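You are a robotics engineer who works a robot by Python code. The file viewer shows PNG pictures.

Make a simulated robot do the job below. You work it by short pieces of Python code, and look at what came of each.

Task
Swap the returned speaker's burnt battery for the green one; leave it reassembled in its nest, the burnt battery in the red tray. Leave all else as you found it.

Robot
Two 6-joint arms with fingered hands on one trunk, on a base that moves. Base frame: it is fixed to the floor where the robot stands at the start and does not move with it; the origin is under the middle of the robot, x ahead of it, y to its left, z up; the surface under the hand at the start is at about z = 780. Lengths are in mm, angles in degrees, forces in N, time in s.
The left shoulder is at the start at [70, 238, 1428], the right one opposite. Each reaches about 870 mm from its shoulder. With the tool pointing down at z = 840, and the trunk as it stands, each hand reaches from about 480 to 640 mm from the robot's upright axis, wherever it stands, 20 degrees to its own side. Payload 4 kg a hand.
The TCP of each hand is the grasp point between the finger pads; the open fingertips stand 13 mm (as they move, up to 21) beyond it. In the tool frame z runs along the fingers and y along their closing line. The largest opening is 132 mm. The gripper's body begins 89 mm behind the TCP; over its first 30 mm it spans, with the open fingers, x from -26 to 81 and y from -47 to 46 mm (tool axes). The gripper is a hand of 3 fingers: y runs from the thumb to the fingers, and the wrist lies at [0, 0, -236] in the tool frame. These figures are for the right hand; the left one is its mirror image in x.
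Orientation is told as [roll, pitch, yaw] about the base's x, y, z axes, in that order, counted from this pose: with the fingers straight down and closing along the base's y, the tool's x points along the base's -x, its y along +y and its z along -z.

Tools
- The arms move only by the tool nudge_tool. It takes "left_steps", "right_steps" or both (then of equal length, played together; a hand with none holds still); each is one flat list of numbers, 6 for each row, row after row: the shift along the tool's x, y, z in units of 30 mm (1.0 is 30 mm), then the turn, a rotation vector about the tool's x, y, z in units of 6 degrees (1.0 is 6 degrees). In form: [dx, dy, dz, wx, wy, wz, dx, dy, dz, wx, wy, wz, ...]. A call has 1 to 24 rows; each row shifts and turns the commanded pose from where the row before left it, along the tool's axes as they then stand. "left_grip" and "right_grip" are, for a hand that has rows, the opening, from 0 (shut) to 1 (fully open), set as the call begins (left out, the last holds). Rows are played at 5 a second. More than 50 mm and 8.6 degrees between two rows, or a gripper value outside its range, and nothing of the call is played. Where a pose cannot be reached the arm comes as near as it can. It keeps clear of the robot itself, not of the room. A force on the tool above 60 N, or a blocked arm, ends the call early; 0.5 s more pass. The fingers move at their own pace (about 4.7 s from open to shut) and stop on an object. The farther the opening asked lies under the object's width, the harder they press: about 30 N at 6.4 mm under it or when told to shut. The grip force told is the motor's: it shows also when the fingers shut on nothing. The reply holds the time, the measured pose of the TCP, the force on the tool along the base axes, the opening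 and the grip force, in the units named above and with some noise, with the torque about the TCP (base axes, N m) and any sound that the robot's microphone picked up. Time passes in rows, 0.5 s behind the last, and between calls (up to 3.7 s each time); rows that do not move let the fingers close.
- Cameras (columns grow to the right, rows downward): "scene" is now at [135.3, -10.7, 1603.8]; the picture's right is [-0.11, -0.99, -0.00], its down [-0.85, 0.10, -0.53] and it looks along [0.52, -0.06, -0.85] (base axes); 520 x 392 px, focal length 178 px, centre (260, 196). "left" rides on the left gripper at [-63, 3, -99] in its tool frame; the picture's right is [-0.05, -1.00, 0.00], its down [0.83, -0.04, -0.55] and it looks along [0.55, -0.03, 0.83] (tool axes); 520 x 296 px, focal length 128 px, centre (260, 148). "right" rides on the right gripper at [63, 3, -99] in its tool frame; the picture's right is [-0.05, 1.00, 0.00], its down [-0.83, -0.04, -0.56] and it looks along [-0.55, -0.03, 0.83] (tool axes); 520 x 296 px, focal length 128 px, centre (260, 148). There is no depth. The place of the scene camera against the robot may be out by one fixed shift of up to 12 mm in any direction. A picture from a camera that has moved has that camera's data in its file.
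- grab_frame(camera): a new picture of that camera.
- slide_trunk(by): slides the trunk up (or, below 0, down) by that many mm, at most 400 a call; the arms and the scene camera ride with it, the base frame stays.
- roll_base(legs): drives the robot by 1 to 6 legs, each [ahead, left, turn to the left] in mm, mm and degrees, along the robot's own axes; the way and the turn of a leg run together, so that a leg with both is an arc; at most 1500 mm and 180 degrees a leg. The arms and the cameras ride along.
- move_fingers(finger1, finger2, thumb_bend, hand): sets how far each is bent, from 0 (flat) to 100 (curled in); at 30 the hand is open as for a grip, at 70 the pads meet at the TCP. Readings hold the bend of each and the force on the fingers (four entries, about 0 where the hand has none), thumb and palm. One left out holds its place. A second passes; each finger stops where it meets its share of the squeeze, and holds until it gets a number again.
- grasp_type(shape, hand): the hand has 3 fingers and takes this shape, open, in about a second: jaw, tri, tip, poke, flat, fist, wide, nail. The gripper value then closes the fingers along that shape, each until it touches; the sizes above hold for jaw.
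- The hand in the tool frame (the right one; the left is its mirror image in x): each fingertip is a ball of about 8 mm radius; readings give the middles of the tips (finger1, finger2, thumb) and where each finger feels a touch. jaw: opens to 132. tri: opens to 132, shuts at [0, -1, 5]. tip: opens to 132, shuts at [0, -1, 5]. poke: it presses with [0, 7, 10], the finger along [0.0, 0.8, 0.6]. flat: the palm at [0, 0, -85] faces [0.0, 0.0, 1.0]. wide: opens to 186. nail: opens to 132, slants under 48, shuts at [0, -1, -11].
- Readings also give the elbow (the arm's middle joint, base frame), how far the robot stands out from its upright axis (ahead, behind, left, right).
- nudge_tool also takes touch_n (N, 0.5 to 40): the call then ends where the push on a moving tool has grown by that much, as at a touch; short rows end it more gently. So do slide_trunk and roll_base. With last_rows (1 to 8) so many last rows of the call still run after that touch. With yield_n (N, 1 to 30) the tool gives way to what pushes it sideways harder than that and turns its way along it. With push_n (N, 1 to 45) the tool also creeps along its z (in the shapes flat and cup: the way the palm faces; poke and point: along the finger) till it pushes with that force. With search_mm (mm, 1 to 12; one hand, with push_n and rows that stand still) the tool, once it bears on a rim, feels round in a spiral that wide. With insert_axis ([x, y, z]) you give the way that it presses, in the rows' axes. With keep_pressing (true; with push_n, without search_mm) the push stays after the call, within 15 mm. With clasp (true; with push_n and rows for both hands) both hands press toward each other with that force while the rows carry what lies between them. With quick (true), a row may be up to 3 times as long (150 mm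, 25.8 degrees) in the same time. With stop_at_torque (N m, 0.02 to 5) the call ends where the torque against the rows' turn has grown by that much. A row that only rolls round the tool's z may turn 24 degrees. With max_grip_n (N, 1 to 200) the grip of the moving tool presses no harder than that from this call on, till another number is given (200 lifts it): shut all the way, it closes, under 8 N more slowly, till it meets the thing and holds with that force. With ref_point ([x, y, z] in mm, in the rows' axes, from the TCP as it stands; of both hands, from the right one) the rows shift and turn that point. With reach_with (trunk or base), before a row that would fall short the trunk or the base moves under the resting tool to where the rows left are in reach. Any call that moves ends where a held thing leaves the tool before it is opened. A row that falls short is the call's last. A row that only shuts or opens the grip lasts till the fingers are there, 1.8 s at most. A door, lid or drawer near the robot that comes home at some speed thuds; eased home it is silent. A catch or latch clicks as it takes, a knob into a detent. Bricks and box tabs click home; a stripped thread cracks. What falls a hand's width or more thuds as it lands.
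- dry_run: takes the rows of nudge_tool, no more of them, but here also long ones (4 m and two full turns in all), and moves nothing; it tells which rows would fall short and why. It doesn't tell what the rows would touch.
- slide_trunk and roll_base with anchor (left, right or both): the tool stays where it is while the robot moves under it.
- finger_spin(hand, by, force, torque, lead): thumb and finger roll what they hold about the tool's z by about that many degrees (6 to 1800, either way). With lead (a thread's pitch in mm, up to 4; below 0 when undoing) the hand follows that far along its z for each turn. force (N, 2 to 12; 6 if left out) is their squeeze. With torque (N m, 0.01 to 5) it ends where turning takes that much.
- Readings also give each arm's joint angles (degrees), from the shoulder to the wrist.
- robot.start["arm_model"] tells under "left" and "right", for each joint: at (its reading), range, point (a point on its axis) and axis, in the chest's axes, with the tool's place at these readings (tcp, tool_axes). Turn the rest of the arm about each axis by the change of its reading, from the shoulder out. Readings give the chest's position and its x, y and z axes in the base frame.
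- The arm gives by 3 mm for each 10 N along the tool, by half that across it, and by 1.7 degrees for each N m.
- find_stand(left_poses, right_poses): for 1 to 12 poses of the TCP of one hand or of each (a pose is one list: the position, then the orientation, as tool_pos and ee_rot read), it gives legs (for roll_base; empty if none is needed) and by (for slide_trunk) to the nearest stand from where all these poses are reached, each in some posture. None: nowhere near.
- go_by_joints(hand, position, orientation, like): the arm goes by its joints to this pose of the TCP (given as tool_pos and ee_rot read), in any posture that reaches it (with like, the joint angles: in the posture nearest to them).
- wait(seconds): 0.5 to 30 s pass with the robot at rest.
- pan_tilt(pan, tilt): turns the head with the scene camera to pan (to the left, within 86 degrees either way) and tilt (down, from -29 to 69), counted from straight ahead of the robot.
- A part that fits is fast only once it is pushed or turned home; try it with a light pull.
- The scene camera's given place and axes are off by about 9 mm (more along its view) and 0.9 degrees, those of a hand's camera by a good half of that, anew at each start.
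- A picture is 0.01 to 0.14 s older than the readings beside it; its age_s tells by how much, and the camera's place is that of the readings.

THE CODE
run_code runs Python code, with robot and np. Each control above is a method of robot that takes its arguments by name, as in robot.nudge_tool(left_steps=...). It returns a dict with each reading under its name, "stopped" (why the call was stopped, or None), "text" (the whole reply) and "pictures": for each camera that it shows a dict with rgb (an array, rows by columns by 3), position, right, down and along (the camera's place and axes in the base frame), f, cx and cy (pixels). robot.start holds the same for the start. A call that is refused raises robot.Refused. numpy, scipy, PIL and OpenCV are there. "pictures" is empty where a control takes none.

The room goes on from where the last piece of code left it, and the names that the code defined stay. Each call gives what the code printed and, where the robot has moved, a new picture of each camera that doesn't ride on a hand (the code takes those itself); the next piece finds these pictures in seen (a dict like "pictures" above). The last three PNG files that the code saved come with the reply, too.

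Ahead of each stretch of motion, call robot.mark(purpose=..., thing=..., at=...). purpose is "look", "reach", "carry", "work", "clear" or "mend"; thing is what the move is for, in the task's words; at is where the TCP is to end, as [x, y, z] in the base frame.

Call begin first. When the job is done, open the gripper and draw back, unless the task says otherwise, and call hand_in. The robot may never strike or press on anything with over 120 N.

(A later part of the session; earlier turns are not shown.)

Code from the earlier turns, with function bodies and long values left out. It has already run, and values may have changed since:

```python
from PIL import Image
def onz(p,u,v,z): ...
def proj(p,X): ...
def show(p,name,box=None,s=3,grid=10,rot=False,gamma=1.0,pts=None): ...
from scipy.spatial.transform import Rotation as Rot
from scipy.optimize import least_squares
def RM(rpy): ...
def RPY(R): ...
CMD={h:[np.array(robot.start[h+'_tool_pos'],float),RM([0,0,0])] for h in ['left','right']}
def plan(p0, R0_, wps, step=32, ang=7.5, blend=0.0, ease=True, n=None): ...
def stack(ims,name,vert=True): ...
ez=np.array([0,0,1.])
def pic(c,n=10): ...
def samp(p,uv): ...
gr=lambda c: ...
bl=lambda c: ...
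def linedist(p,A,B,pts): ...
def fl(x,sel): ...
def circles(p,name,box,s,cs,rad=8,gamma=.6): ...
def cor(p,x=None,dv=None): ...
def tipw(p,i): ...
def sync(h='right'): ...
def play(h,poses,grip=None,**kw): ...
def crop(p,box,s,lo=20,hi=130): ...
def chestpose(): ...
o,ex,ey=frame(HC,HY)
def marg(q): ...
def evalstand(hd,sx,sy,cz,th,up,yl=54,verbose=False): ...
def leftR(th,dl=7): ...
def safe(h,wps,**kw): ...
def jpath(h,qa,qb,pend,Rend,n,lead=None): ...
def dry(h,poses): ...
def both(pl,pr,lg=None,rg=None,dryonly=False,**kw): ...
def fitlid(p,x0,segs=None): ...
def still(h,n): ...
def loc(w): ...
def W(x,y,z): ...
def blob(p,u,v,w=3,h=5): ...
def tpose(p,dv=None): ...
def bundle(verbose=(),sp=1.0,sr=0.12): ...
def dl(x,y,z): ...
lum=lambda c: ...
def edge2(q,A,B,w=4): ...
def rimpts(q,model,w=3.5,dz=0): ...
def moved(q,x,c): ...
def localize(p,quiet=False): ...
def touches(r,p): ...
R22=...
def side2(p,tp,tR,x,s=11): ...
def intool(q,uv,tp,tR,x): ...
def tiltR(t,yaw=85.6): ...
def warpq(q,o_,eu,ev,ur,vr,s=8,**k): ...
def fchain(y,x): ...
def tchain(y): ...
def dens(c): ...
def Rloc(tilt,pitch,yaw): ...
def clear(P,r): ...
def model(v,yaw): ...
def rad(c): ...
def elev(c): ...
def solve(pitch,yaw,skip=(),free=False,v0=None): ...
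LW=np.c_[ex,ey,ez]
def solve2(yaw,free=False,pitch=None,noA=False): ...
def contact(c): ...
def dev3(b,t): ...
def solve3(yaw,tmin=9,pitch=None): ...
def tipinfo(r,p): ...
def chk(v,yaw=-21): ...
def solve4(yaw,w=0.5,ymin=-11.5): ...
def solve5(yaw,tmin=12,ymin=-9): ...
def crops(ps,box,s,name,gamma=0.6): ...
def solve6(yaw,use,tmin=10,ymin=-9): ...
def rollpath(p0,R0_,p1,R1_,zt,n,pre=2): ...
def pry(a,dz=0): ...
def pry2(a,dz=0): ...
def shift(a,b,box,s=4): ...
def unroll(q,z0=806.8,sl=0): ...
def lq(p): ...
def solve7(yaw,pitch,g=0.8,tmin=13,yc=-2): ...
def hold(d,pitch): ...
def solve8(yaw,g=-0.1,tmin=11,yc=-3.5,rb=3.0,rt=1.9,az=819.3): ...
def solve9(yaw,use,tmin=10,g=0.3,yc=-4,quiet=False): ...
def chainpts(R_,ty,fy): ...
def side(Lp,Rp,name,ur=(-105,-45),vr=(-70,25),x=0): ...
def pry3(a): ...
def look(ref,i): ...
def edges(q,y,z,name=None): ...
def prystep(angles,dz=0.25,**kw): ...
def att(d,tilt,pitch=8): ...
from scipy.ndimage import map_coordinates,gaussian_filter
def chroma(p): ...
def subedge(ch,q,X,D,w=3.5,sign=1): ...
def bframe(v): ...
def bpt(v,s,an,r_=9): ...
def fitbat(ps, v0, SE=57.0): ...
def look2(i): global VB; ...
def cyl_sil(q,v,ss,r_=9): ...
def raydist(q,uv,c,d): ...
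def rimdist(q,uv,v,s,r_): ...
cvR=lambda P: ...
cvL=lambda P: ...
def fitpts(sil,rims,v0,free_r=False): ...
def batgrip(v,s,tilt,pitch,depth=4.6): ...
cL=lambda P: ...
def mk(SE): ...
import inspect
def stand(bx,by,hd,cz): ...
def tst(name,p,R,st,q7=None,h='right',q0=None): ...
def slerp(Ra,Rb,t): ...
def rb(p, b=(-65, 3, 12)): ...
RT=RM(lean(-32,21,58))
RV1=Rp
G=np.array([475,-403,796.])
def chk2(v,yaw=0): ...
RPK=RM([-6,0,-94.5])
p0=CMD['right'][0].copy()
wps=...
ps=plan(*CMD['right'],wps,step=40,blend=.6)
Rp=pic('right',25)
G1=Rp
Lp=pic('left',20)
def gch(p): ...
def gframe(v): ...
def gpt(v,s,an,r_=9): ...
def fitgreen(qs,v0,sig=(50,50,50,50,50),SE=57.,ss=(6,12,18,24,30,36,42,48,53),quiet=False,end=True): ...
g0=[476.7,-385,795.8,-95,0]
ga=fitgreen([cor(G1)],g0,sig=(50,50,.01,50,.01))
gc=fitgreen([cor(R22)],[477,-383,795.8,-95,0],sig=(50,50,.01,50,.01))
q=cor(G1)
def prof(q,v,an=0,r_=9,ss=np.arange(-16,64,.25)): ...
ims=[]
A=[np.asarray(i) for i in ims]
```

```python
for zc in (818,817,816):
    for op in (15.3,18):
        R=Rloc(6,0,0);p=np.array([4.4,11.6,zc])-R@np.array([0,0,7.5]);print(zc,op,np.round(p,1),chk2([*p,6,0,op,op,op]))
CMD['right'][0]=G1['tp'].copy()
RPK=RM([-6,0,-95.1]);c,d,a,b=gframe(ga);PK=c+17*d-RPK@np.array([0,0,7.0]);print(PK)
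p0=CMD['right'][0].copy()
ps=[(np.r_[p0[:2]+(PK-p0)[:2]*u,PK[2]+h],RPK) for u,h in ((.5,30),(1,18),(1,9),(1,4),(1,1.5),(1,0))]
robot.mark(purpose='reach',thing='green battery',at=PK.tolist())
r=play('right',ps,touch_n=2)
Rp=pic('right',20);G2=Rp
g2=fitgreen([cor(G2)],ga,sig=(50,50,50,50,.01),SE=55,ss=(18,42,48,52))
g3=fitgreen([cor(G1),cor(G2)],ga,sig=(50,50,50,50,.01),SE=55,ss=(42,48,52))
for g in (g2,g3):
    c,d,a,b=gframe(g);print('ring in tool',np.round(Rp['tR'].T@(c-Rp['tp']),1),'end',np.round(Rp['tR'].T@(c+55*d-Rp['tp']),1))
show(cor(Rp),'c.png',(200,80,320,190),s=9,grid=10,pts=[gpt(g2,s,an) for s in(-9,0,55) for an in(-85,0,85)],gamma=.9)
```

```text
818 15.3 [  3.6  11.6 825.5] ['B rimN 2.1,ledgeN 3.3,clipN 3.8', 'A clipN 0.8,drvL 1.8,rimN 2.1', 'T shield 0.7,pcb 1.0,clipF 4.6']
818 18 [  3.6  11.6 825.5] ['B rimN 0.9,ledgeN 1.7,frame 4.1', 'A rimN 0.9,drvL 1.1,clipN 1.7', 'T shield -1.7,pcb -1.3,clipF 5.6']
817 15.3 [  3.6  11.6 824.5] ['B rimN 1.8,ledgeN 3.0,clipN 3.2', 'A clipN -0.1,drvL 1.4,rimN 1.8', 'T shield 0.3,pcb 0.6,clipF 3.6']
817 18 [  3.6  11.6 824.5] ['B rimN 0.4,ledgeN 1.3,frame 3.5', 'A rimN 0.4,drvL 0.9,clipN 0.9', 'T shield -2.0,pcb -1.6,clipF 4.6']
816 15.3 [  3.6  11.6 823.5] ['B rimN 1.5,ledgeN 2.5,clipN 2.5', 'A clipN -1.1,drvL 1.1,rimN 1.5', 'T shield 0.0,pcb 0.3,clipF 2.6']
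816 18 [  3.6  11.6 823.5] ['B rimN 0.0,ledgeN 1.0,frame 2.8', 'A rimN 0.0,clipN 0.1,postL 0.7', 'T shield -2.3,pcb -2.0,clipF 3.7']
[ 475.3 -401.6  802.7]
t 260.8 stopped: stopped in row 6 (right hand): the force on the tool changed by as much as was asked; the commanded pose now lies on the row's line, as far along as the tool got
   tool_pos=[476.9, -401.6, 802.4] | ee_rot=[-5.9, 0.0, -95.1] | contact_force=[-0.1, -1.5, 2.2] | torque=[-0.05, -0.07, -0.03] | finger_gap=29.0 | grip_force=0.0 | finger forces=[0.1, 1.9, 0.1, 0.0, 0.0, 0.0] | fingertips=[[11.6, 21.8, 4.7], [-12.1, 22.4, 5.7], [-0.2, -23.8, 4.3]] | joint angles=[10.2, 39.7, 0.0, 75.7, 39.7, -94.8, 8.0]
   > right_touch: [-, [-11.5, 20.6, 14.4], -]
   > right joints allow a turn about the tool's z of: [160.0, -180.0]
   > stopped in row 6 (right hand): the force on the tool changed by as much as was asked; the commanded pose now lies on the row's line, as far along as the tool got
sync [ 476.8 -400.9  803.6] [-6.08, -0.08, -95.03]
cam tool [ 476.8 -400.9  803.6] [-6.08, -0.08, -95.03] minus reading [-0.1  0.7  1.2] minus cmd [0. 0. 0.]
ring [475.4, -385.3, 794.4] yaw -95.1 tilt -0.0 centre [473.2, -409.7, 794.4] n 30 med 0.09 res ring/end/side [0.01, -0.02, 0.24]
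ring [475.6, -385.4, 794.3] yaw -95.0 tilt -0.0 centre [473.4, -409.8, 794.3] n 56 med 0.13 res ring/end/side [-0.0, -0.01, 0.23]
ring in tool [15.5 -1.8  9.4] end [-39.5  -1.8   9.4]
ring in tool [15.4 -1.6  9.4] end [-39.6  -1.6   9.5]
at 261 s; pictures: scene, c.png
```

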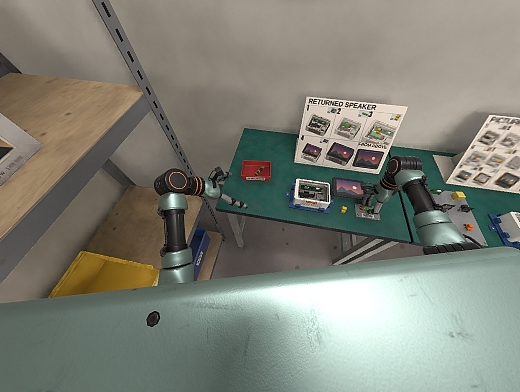

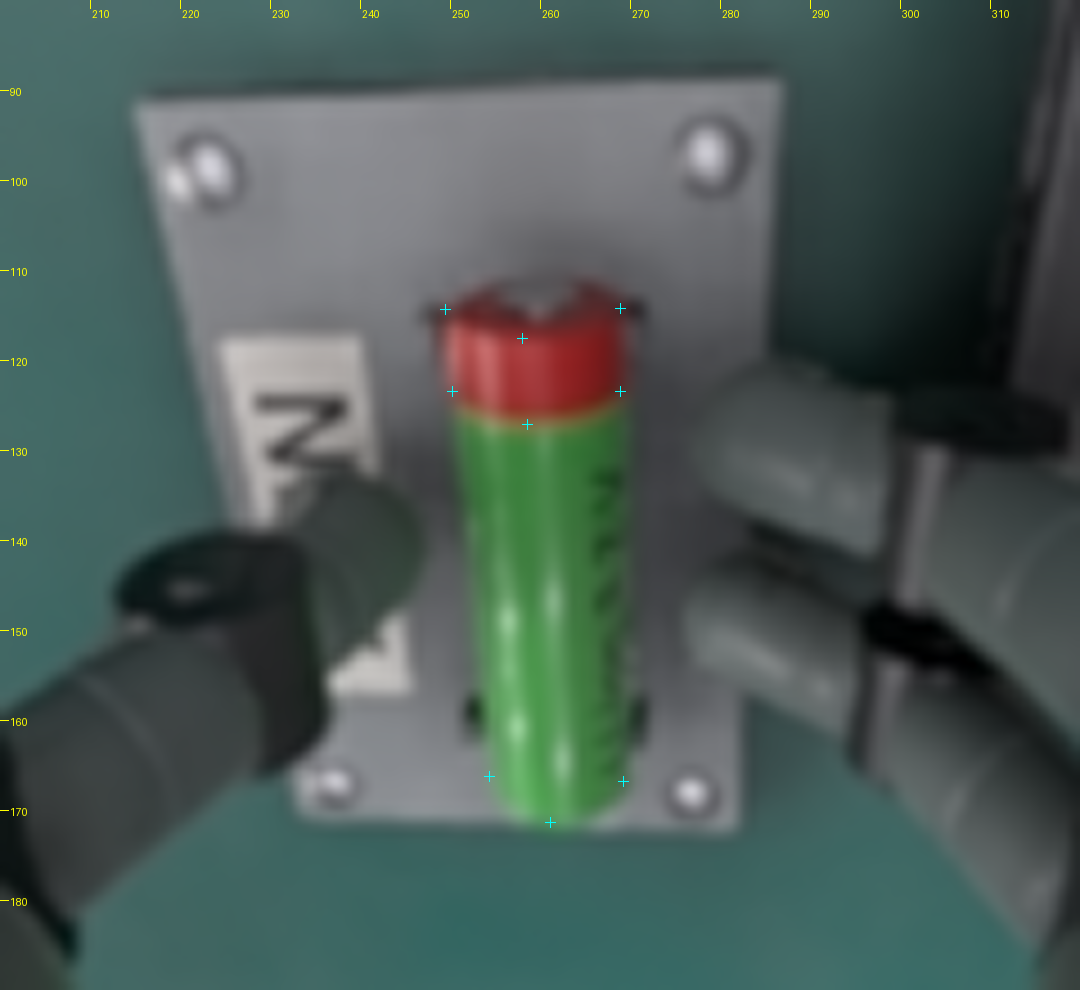

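```python
p0=CMD['right'][0].copy();dv=np.array([-1.5,-0.7,-0.3])
r=play('right',[(p0+dv*t,RPK) for t in (.7,1,1,1,1)],grip=0.07,max_grip_n=8)
Rp=pic('right',20);G3=Rp
g2=fitgreen([cor(Rp)],g2,sig=(50,50,50,50,.01),SE=55,ss=(42,45,48,52))
c,d,a,b=gframe(g2);print('ring in tool',np.round(Rp['tR'].T@(c-Rp['tp']),1),'end',np.round(Rp['tR'].T@(c+55*d-Rp['tp']),1))
show(cor(Rp),'c.png',(200,80,320,190),s=9,grid=10,pts=[gpt(g2,s,an) for s in(-9,0,55) for an in(-85,0,85)],gamma=.9)
```

```text
t 262.1 stopped: None
   tool_pos=[475.5, -402.8, 803.2] | ee_rot=[-5.9, 0.0, -95.1] | contact_force=[0.0, -0.1, -0.5] | torque=[0.03, 0.02, 0.0] | finger_gap=15.9 | grip_force=8.0 | finger forces=[3.5, 2.6, 0.0, 0.0, 6.3, 0.1] | fingertips=[[11.9, 14.3, 4.4], [-12.7, 13.7, 3.8], [-0.2, -16.6, 2.9]] | joint angles=[9.8, 40.0, 0.0, 76.1, 40.1, -94.8, 8.1]
   > left_mean force: [-0.09, 0.27, 0.19]
   > right_mean force: [0.15, -0.24, 0.11]
   > right_touch: [[11.7, 7.8, 6.3], [-11.9, 7.8, 7.1], [0.4, -9.3, 5.1]]
   > right joints allow a turn about the tool's z of: [160.0, -180.0]
cam tool [ 475.7 -402.8  803.3] [-6.12, -0.03, -95.07] minus reading [ 0.2 -0.   0.1] minus cmd [ 0.4 -1.2  0.1]
ring [474.9, -386.6, 795.7] yaw -94.1 tilt -0.0 centre [473.1, -411.0, 795.7] n 30 med 0.09 res ring/end/side [0.02, 0.05, 0.28]
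ring in tool [16.1 -1.5  7.8] end [-38.9  -0.5   7.8]
at 262 s; pictures: scene, c.png
```

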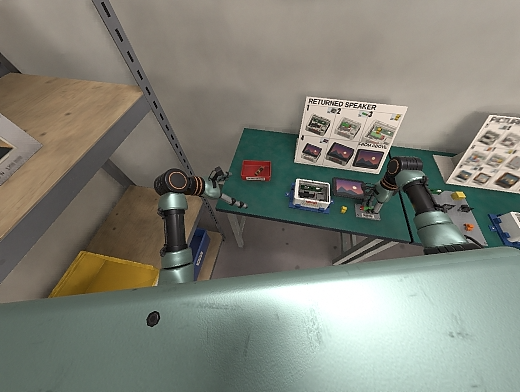

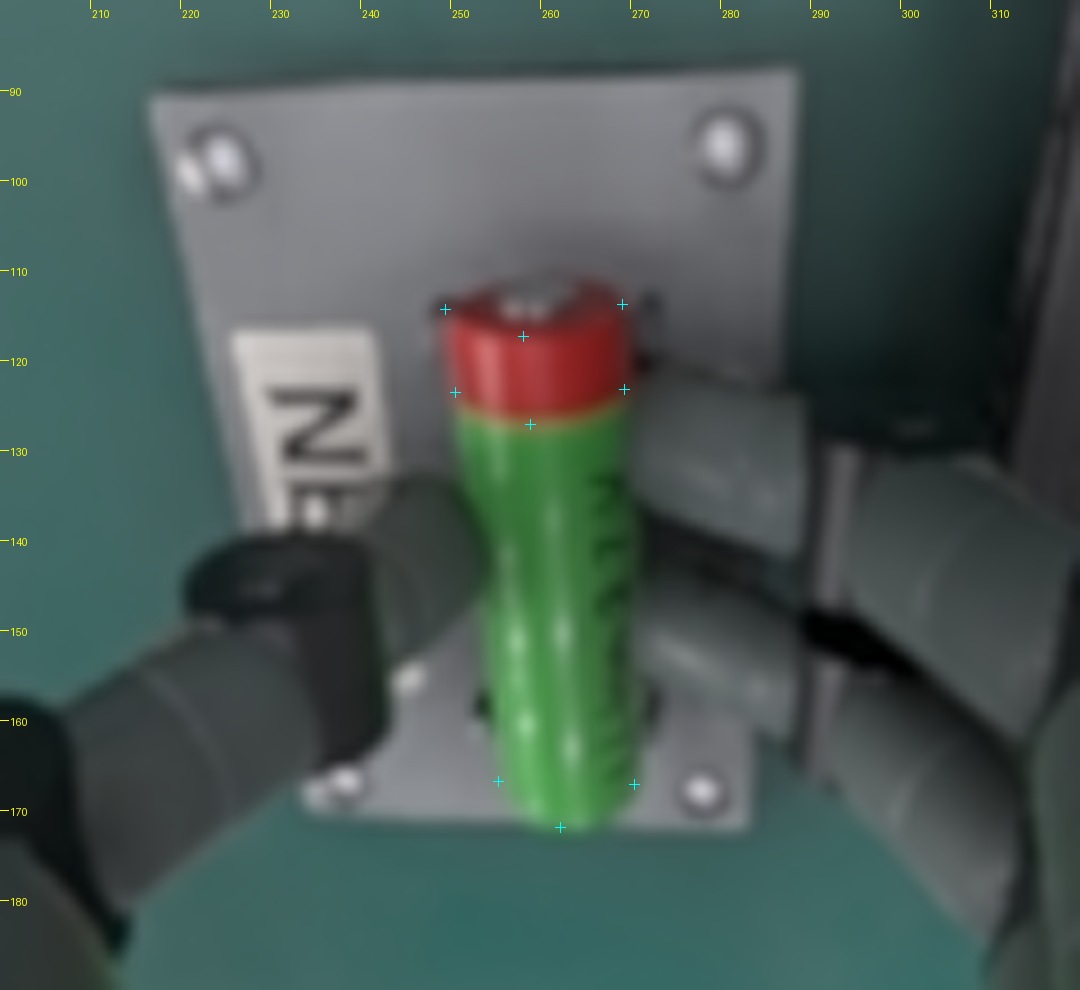

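```python
def intool(Rp,v):
    c,d,a,b=gframe(v);u=Rp['tR'].T@(c-Rp['tp']);w=Rp['tR'].T@d;print('ring in tool',np.round(u,2).tolist(),'end',np.round(u+55*w,2).tolist());return u,w
def fromtool(p,R,u,w):
    c=p+R@u;d=R@w;return np.r_[c,np.degrees(np.arctan2(d[1],d[0])),np.degrees(np.arcsin(d[2]))]
gu,gw=intool(G3,g2)
robot.mark(purpose='carry',thing='green battery',at=W(3.6,11,825).tolist())
p0=CMD['right'][0].copy()
r=play('right',[(p0+[0,0,h],RPK) for h in (3,9,15)])
Rp=pic('right',20);G4=Rp
g4=fitgreen([cor(Rp)],fromtool(Rp['tp'],Rp['tR'],gu,gw),sig=(50,50,50,50,.01),SE=55,ss=(42,45,48,52));intool(Rp,g4)
show(cor(Rp),'c.png',(200,80,320,190),s=9,grid=10,pts=[gpt(g4,s,an) for s in(-9,0,55) for an in(-85,0,85)],gamma=.9)
```

```text
ring in tool [16.12, -1.47, 7.84] end [-38.87, -0.5, 7.78]
t 263.2 stopped: None
   tool_pos=[475.7, -402.2, 818.6] | ee_rot=[-5.9, 0.0, -95.1] | contact_force=[-0.2, 0.7, 0.0] | torque=[0.01, -0.03, 0.03] | finger_gap=15.7 | grip_force=8.2 | finger forces=[3.5, 2.7, 0.1, 0.1, 6.3, 0.0] | fingertips=[[11.9, 14.3, 4.4], [-11.8, 14.2, 4.8], [-0.2, -16.6, 2.9]] | joint angles=[9.5, 41.5, 0.0, 78.5, 41.8, -96.5, 9.5]
   > right_touch: [[10.4, 8.5, 6.2], [-11.3, 8.5, 6.2], [1.0, -9.1, 5.4]]
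   > right joints allow a turn about the tool's z of: [160.0, -180.0]
cam tool [ 475.8 -403.2  817.6] [-6.06, -0.05, -95.03] minus reading [ 0.1 -1.  -1. ] minus cmd [ 0.4 -1.6 -0.6]
ring [474.9, -386.6, 810.5] yaw -94.0 tilt 0.0 centre [473.2, -411.0, 810.5] n 30 med 0.19 res ring/end/side [0.05, -0.11, 0.49]
ring in tool [16.48, -1.59, 7.29] end [-38.51, -0.62, 7.23]
at 263 s; pictures: scene, c.png
```

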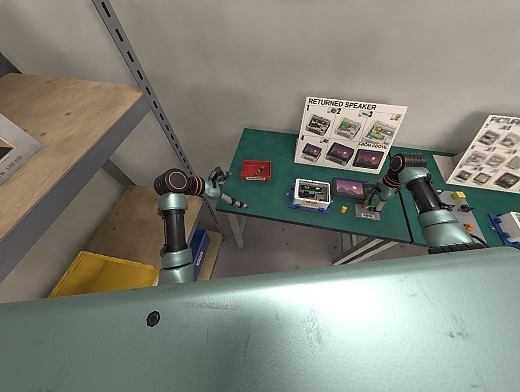

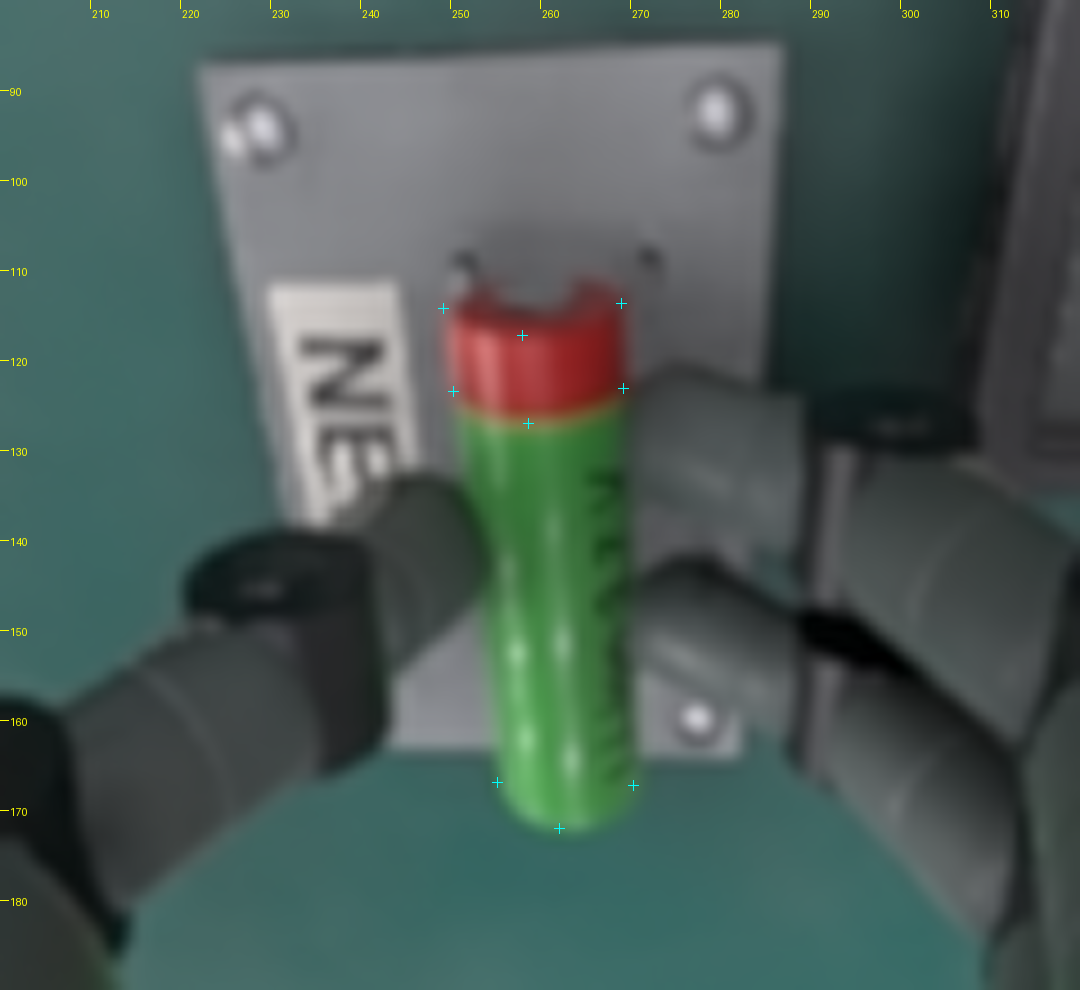

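```python
gu=np.array([16.3,-1.55,7.6]);gw=np.array([-55,1.0,0]);gw/=np.linalg.norm(gw)
RPL=LW@Rloc(6,0,0);RPL=Rot.from_euler('z',-0.6,degrees=True).as_matrix()@RPL
def gtcp(z): return W(4.55,-5.2,z)-RPL@gu
print(loc(gtcp(817.5)),RPY(RPL))
CMD['right'][0]=np.array([475.7,-402.8,818.1])
p0=CMD['right'][0].copy();pe=gtcp(845)
n=15;w=np.ones(n);w[0]=.35;w[1]=.7;w[-3]=.7;w[-2]=.25;w[-1]=0.0;s=np.cumsum(w)/w.sum()
zs=[830,846,859,868,874,877,878,878,878,878,877,875,871,862,pe[2]]
ps=[(np.r_[(p0+(pe-p0)*t)[:2],z],RM([-6,0,-95.1+t*(84.7+95.1)])) for t,z in zip(s,zs)]
print([np.round(p[0]).tolist() for p in ps])
if dry('right',ps):
    r=play('right',ps,quick=True)
    Rp=pic('right',25);G5=Rp;localize(Rp)
    g5=fitgreen([cor(Rp)],fromtool(Rp['tp'],Rp['tR'],gu,gw),sig=(50,50,50,50,.01),SE=55,ss=(42,45,48,52));intool(Rp,g5)
    HP=[W(4.4+sx*10,y,809.5) for sx in(-1,1) for y in (7.1,28.4)]+[W(4.4+sx*9,y,815.5) for sx in(-1,1) for y in (-16.3,50.5)]
    show(Rp['q'],'c.png',(190,60,330,190),s=8,grid=10,pts=HP,gamma=.6)
    Lp=pic('left',20);show(cor(Lp),'b.png',(250,0,380,90),s=8,grid=20,gamma=.8)
```

```text
[  2.4  11.1 824.9] [-6.   0.  84.7]
[[477.0, -395.0, 830.0], [479.0, -381.0, 846.0], [483.0, -359.0, 859.0], [486.0, -338.0, 868.0], [490.0, -317.0, 874.0], [493.0, -296.0, 877.0], [496.0, -275.0, 878.0], [500.0, -253.0, 878.0], [503.0, -232.0, 878.0], [507.0, -211.0, 878.0], [510.0, -190.0, 877.0], [514.0, -169.0, 875.0], [516.0, -154.0, 871.0], [517.0, -149.0, 862.0], [517.0, -149.0, 852.0]]
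15 rows; max 25.1 mm 15.0 deg; every row is in reach
right fingertips at the last pose, as now bent (base frame): [[502.0, -159.0, 845.0], [505.0, -135.0, 845.0], [533.0, -150.0, 850.0]]
t 266.5 stopped: None
   tool_pos=[516.0, -146.7, 852.4] | ee_rot=[-6.3, -0.2, 84.6] | contact_force=[0.3, -0.6, -0.6] | torque=[0.0, 0.0, 0.02] | finger_gap=14.8 | grip_force=8.2 | finger forces=[3.6, 2.5, 0.0, 0.0, 6.3, 0.0] | fingertips=[[11.9, 14.3, 4.4], [-11.8, 14.2, 4.8], [-0.2, -16.6, 2.9]] | joint angles=[16.2, 3.4, 0.0, 94.3, 1.6, -104.5, -163.0]
   > right_touch: [[11.5, 7.1, 6.0], [-11.8, 8.1, 6.1], [0.4, -8.9, 5.4]]
   > right joints allow a turn about the tool's z of: [330.0, -10.0]
cam tool [ 517.1 -146.7  852.2] [-6.39, -0.07, 84.61] minus reading [ 1.1  0.  -0.2] minus cmd [ 0.3  1.8 -0.2]
tcp local [2.7, 11.24, 851.97] rpy [-6.37, -0.15, 85.05] n 82 med 0.08 shift [0.04, -1.74, -0.25, 0.09, 0.01, 0.45] cmd local [  2.4  11.1 852.4]
ring [517.8, -162.0, 842.5] yaw 86.0 tilt -0.0 centre [519.5, -137.5, 842.5] n 30 med 0.20 res ring/end/side [0.01, -0.07, 0.45]
ring in tool [15.16, -1.09, 9.84] end [-39.82, 0.26, 9.81]
at 267 s; pictures: scene, c.png, b.png
```

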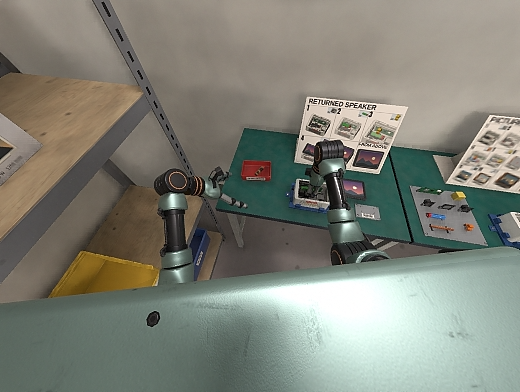

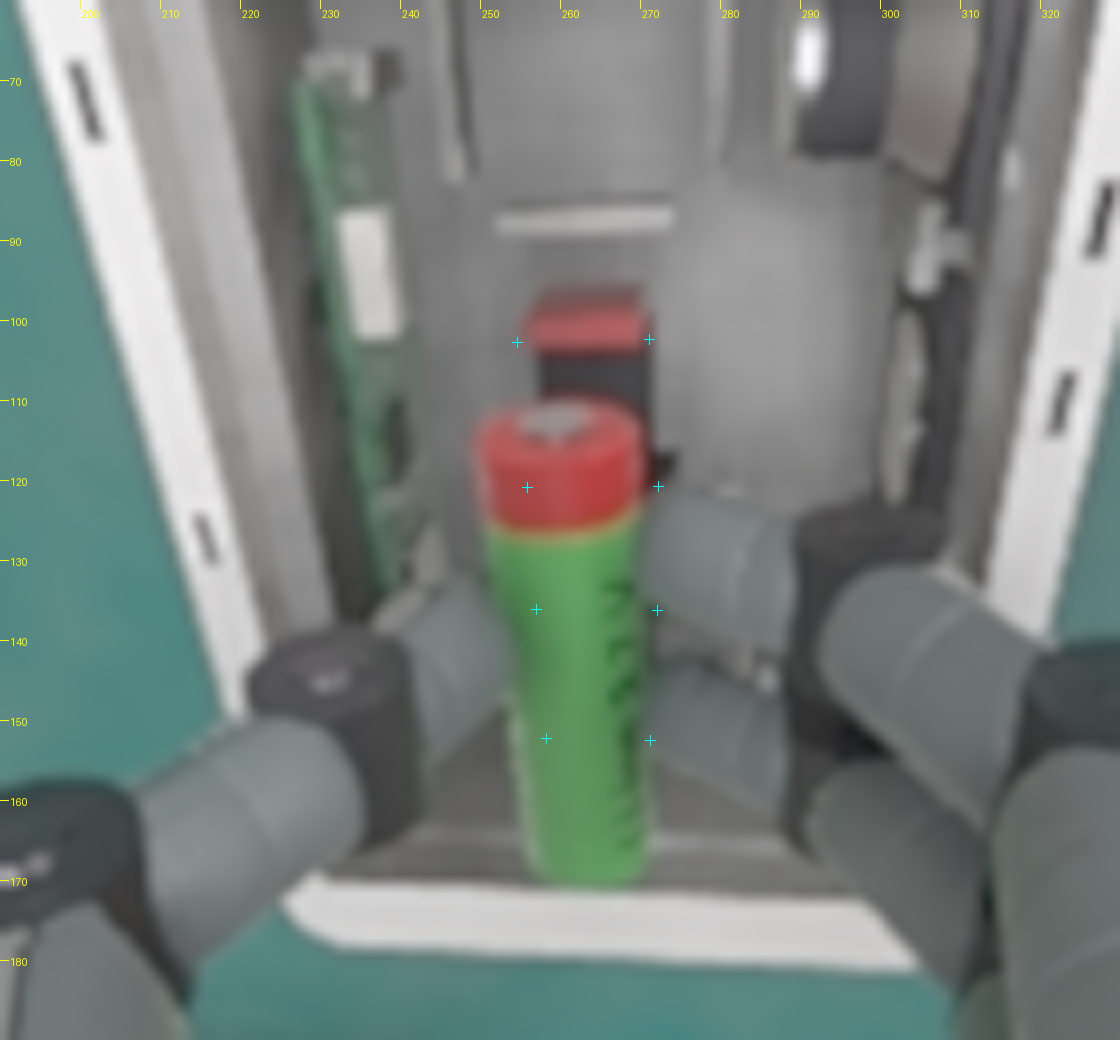

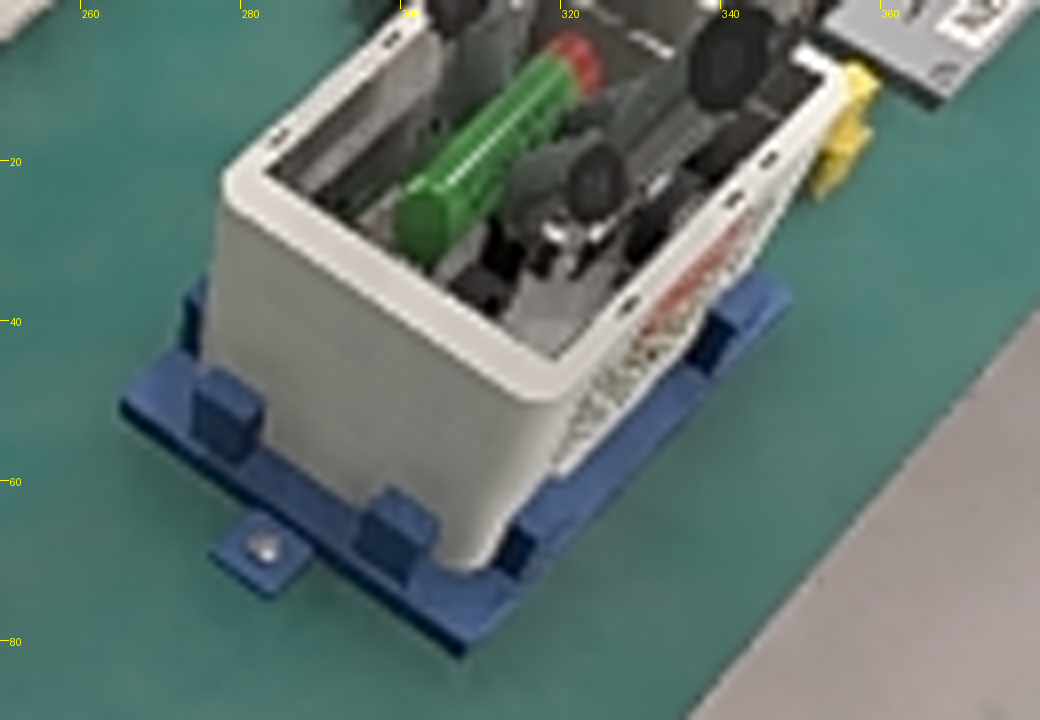

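```python
try:
    localize(Lp)
except Exception as e: print(e)
L5=Lp
v0=fromtool(G5['tp2'],G5['tR2'],gu,gw)
def rl(v):
    c,d,a,b=gframe(v);print('   local ring',np.round(loc(c),1).tolist(),'end',np.round(loc(c+55*d),1).tolist(),' tool',np.round(G5['tR2'].T@(c-G5['tp2']),1).tolist(),np.round(G5['tR2'].T@(c+55*d-G5['tp2']),1).tolist())
va=fitgreen([G5['q']],v0,sig=(50,50,.01,50,50),SE=55,ss=(42,45,48,52));rl(va)
vb=fitgreen([G5['q'],L5['q']],va,sig=(50,50,50,50,50),SE=55,ss=(42,45,48,52));rl(vb)
P=[gpt(va,s,an) for s in(-9.5,0,55) for an in(-90,0,90,180)]
show(L5['q'],'b.png',(290,0,335,40),s=24,grid=5,gamma=.8,pts=P)
a=np.clip(128+2*(G5['rgb']-G4['rgb']),0,255)
show(dict(rgb=np.hstack([G4['rgb'][105:180,240:285],G5['rgb'][105:180,240:285]])),'c.png',s=12,grid=5)
```

```text
tcp local [-109.33, 301.92, 925.02] rpy [2.24, -46.49, -56.77] n 64 med 0.20 shift [-0.36, -2.28, -0.41, 0.13, 0.16, 0.25] cmd local [-110.1  304.2  925.2]
ring [517.6, -164.9, 844.5] yaw 86.3 tilt -1.2 centre [519.2, -140.5, 844.0] n 30 med 0.18 res ring/end/side [0.01, -0.07, 0.52]
   local ring [4.5, -5.1, 844.5] end [3.6, 49.8, 843.4]  tool [16.4, -1.1, 7.5] [-38.6, 0.3, 8.7]
ring [517.4, -165.5, 845.6] yaw 85.7 tilt -1.5 centre [519.3, -141.1, 844.9] n 47 med 0.19 res ring/end/side [-0.02, 0.02, 0.37]
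   local ring [4.4, -5.7, 845.6] end [4.1, 49.2, 844.1]  tool [17.0, -1.1, 6.5] [-38.0, -0.4, 8.0]
at 267 s; pictures: b.png, c.png
```

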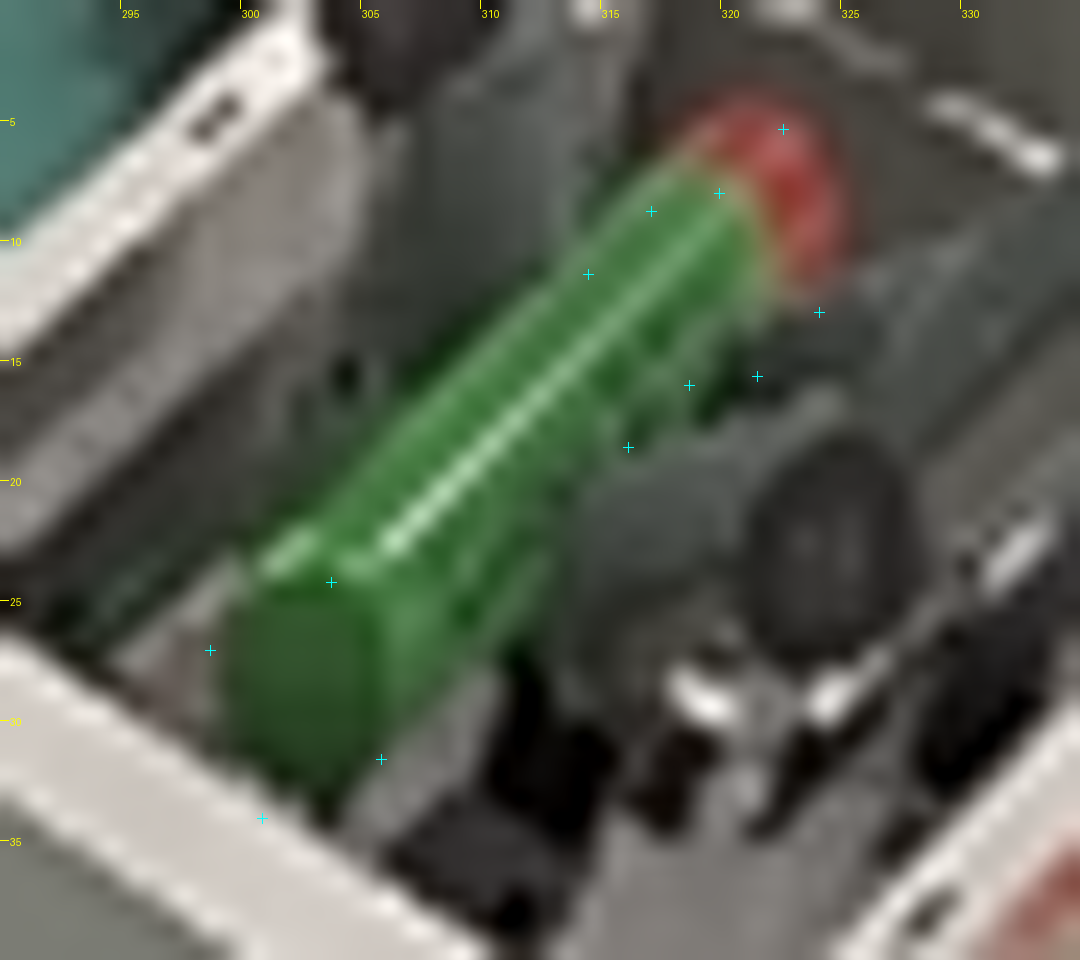

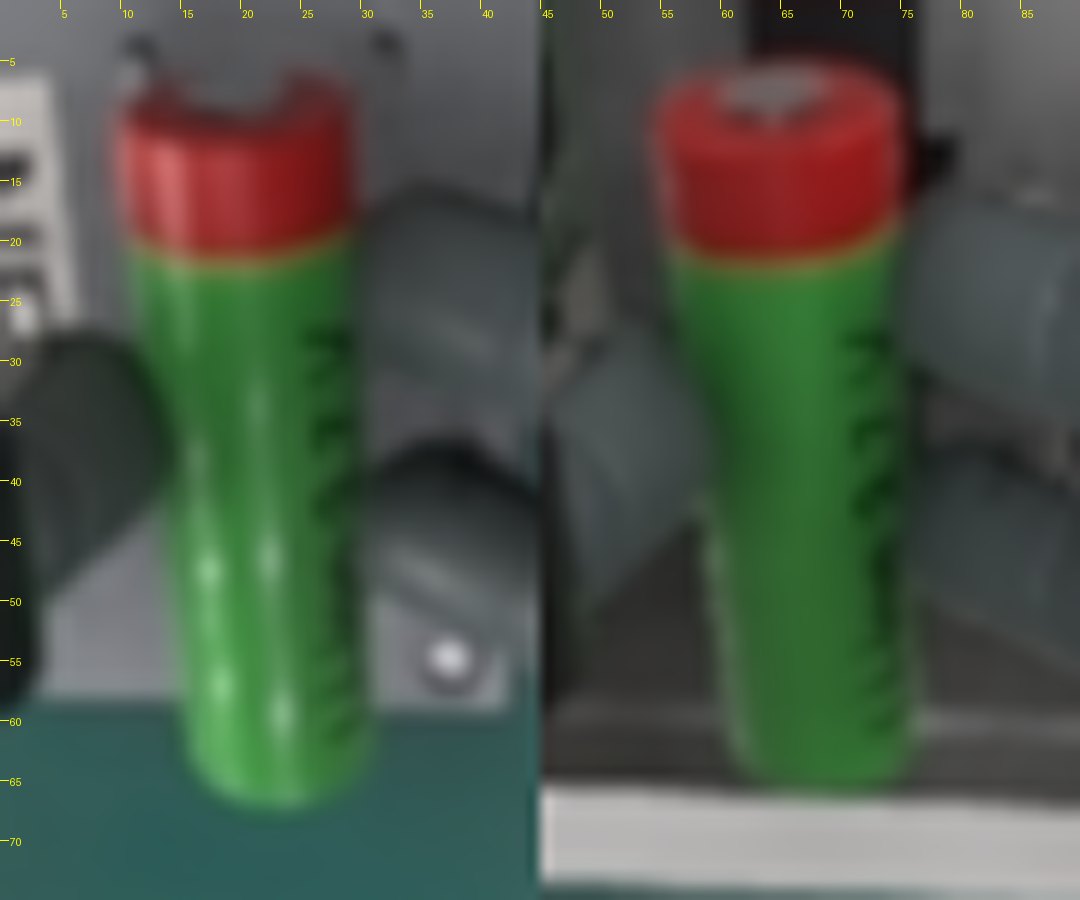

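```python
p0=CMD['right'][0].copy()
ps=[(p0+dl(0.1,0,-h),RPL) for h in (6,13,19,23,25.5,27)]
r=play('right',ps,touch_n=2.5)
Rp=pic('right',25);G6=Rp;localize(Rp);touches(r,Rp)
def rl(v,P=None):
    c,d,a,b=gframe(v);print('   local ring',np.round(loc(c),1).tolist(),'end',np.round(loc(c+55*d),1).tolist())
v0=fromtool(Rp['tp2'],Rp['tR2'],gu,gw);rl(v0)
va=fitgreen([Rp['q']],v0,sig=(50,50,.01,50,50),SE=55,ss=(42,45,48,52));rl(va)
show(Rp['q'],'c.png',(190,70,330,200),s=8,grid=10,pts=HP,gamma=.6)
```

```text
t 268.7 stopped: stopped in row 6 (right hand): the force on the tool changed by as much as was asked; the commanded pose now lies on the row's line, as far along as the tool got
   tool_pos=[517.2, -147.4, 825.4] | ee_rot=[-6.3, -0.2, 84.5] | contact_force=[0.4, -0.2, 0.7] | torque=[0.01, 0.01, -0.01] | finger_gap=14.9 | grip_force=7.4 | finger forces=[3.7, 4.0, 0.0, 0.0, 6.7, 0.0] | fingertips=[[11.8, 12.6, 5.2], [-11.8, 14.2, 4.8], [-0.2, -16.6, 2.9]] | joint angles=[15.4, 3.2, 0.0, 90.7, 1.4, -100.0, -162.9]
   > right_touch: [[11.8, 8.1, 5.5], [-12.5, 9.2, 7.8], [-0.7, -9.6, 4.7]]
   > right joints allow a turn about the tool's z of: [330.0, -10.0]
   > stopped in row 6 (right hand): the force on the tool changed by as much as was asked; the commanded pose now lies on the row's line, as far along as the tool got
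sync [ 517.6 -146.8  826.6] [-6.44, -0.18, 84.57]
cam tool [ 517.6 -146.8  826.6] [-6.44, -0.18, 84.57] minus reading [0.4 0.6 1.2] minus cmd [0. 0. 0.]
tcp local [3.73, 11.86, 826.36] rpy [-6.43, -0.25, 84.92] n 73 med 0.09 shift [0.58, -1.07, -0.2, 0.07, 0.0, 0.35] cmd local [  3.1  12.9 826.6]
  touch local [ -3.8   0.1 819.9]
  touch local [ -4.5  24.5 817.6]
  touch local [ 13.8  12.5 822.8]
   local ring [6.0, -4.4, 818.9] end [5.4, 50.6, 819.0]
ring [518.8, -164.3, 818.9] yaw 86.2 tilt -0.3 centre [520.4, -139.8, 818.8] n 30 med 0.11 res ring/end/side [0.01, -0.04, 0.57]
   local ring [5.7, -4.4, 818.9] end [4.8, 50.6, 818.6]
at 269 s; pictures: scene, c.png
```

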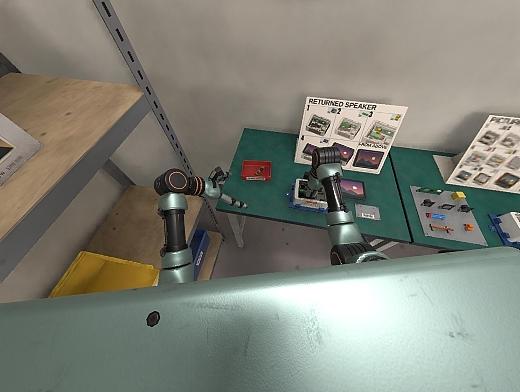

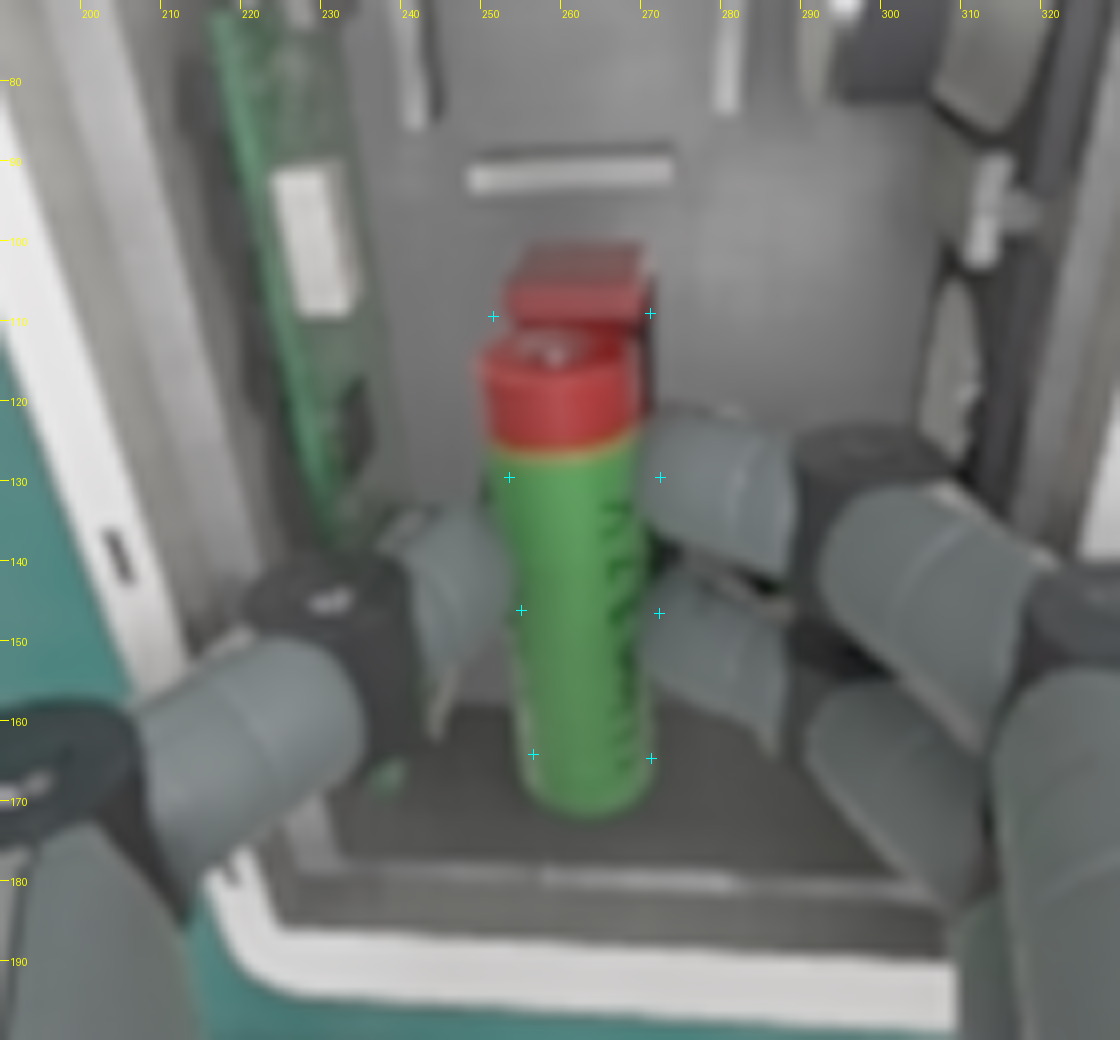

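```python
CMD['right'][0]=G6['tp2'].copy()-[0,0,.3]
p1=CMD['right'][0]+dl(-1.0,-0.7,0)
r=play('right',[(p1,RPL)])
r=play('right',still('right',1),grip=0.147)
Rp=pic('right',25);G7=Rp;localize(Rp);touches(r,Rp)
Lp=pic('left',25);localize(Lp,True);L7=Lp
v0=va.copy();v0[:3]=W(4.5,-5.2,813)
vb=fitgreen([Rp['q']],v0,sig=(50,.01,50,50,50),SE=55,ss=(42,45,48,52));rl(vb)
show(Rp['q'],'c.png',(190,70,330,200),s=8,grid=10,pts=HP,gamma=.6)
show(Lp['q'],'b.png',(275,0,355,60),s=13,grid=10,gamma=.7)
```

```text
t 270.0 stopped: None
   tool_pos=[516.2, -148.6, 825.1] | ee_rot=[-6.3, -0.2, 84.5] | contact_force=[-0.1, -0.1, -1.0] | torque=[0.03, 0.01, 0.03] | finger_gap=14.9 | grip_force=7.6 | finger forces=[4.2, 2.3, 0.0, 0.0, 6.7, 0.0] | fingertips=[[11.8, 12.6, 5.2], [-11.8, 14.2, 4.8], [-0.8, -17.0, 4.1]] | joint angles=[15.1, 3.4, 0.0, 91.0, 1.6, -100.0, -162.9]
   > right_touch: [[10.7, 7.2, 6.1], [-11.4, 7.2, 7.5], [-0.3, -10.0, 4.9]]
   > right joints allow a turn about the tool's z of: [330.0, -10.0]
t 270.7 stopped: None
   tool_pos=[515.9, -148.1, 825.1] | ee_rot=[-6.3, -0.2, 84.5] | contact_force=[-1.3, -0.2, 0.6] | torque=[0.01, 0.02, -0.03] | finger_gap=17.5 | grip_force=0.0 | finger forces=[0.0, 0.2, 0.0, 0.0, 0.4, 0.0] | fingertips=[[11.7, 15.4, 4.4], [-11.6, 15.7, 5.2], [0.6, -18.0, 3.7]] | joint angles=[15.1, 3.3, 0.0, 91.0, 1.5, -100.0, -162.9]
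   > left_mean force: [-0.15, 0.09, -0.45]
   > right_mean force: [-0.31, 0.04, -0.04]
   > right_touch: [-, -, [0.1, -26.5, 6.3]]
   > right joints allow a turn about the tool's z of: [330.0, -10.0]
cam tool [ 516.4 -147.3  826.4] [-6.36, -0.17, 84.57] minus reading [0.5 0.8 1.3] minus cmd [-0.8  1.2  0.4]
tcp local [2.42, 11.54, 825.84] rpy [-6.36, -0.21, 84.96] n 72 med 0.08 shift [0.48, -0.79, -0.59, 0.04, -0.0, 0.4] cmd local [  2.7  11.2 826.1]
  touch local [ 29.5  11.3 822.5]
ring [518.2, -164.9, 819.0] yaw 87.0 tilt -12.0 centre [519.5, -141.0, 813.9] n 30 med 0.20 res ring/end/side [-0.04, -0.09, 0.94]
   local ring [5.2, -5.1, 819.0] end [3.6, 48.6, 807.5]
at 271 s; pictures: scene, c.png, b.png
```

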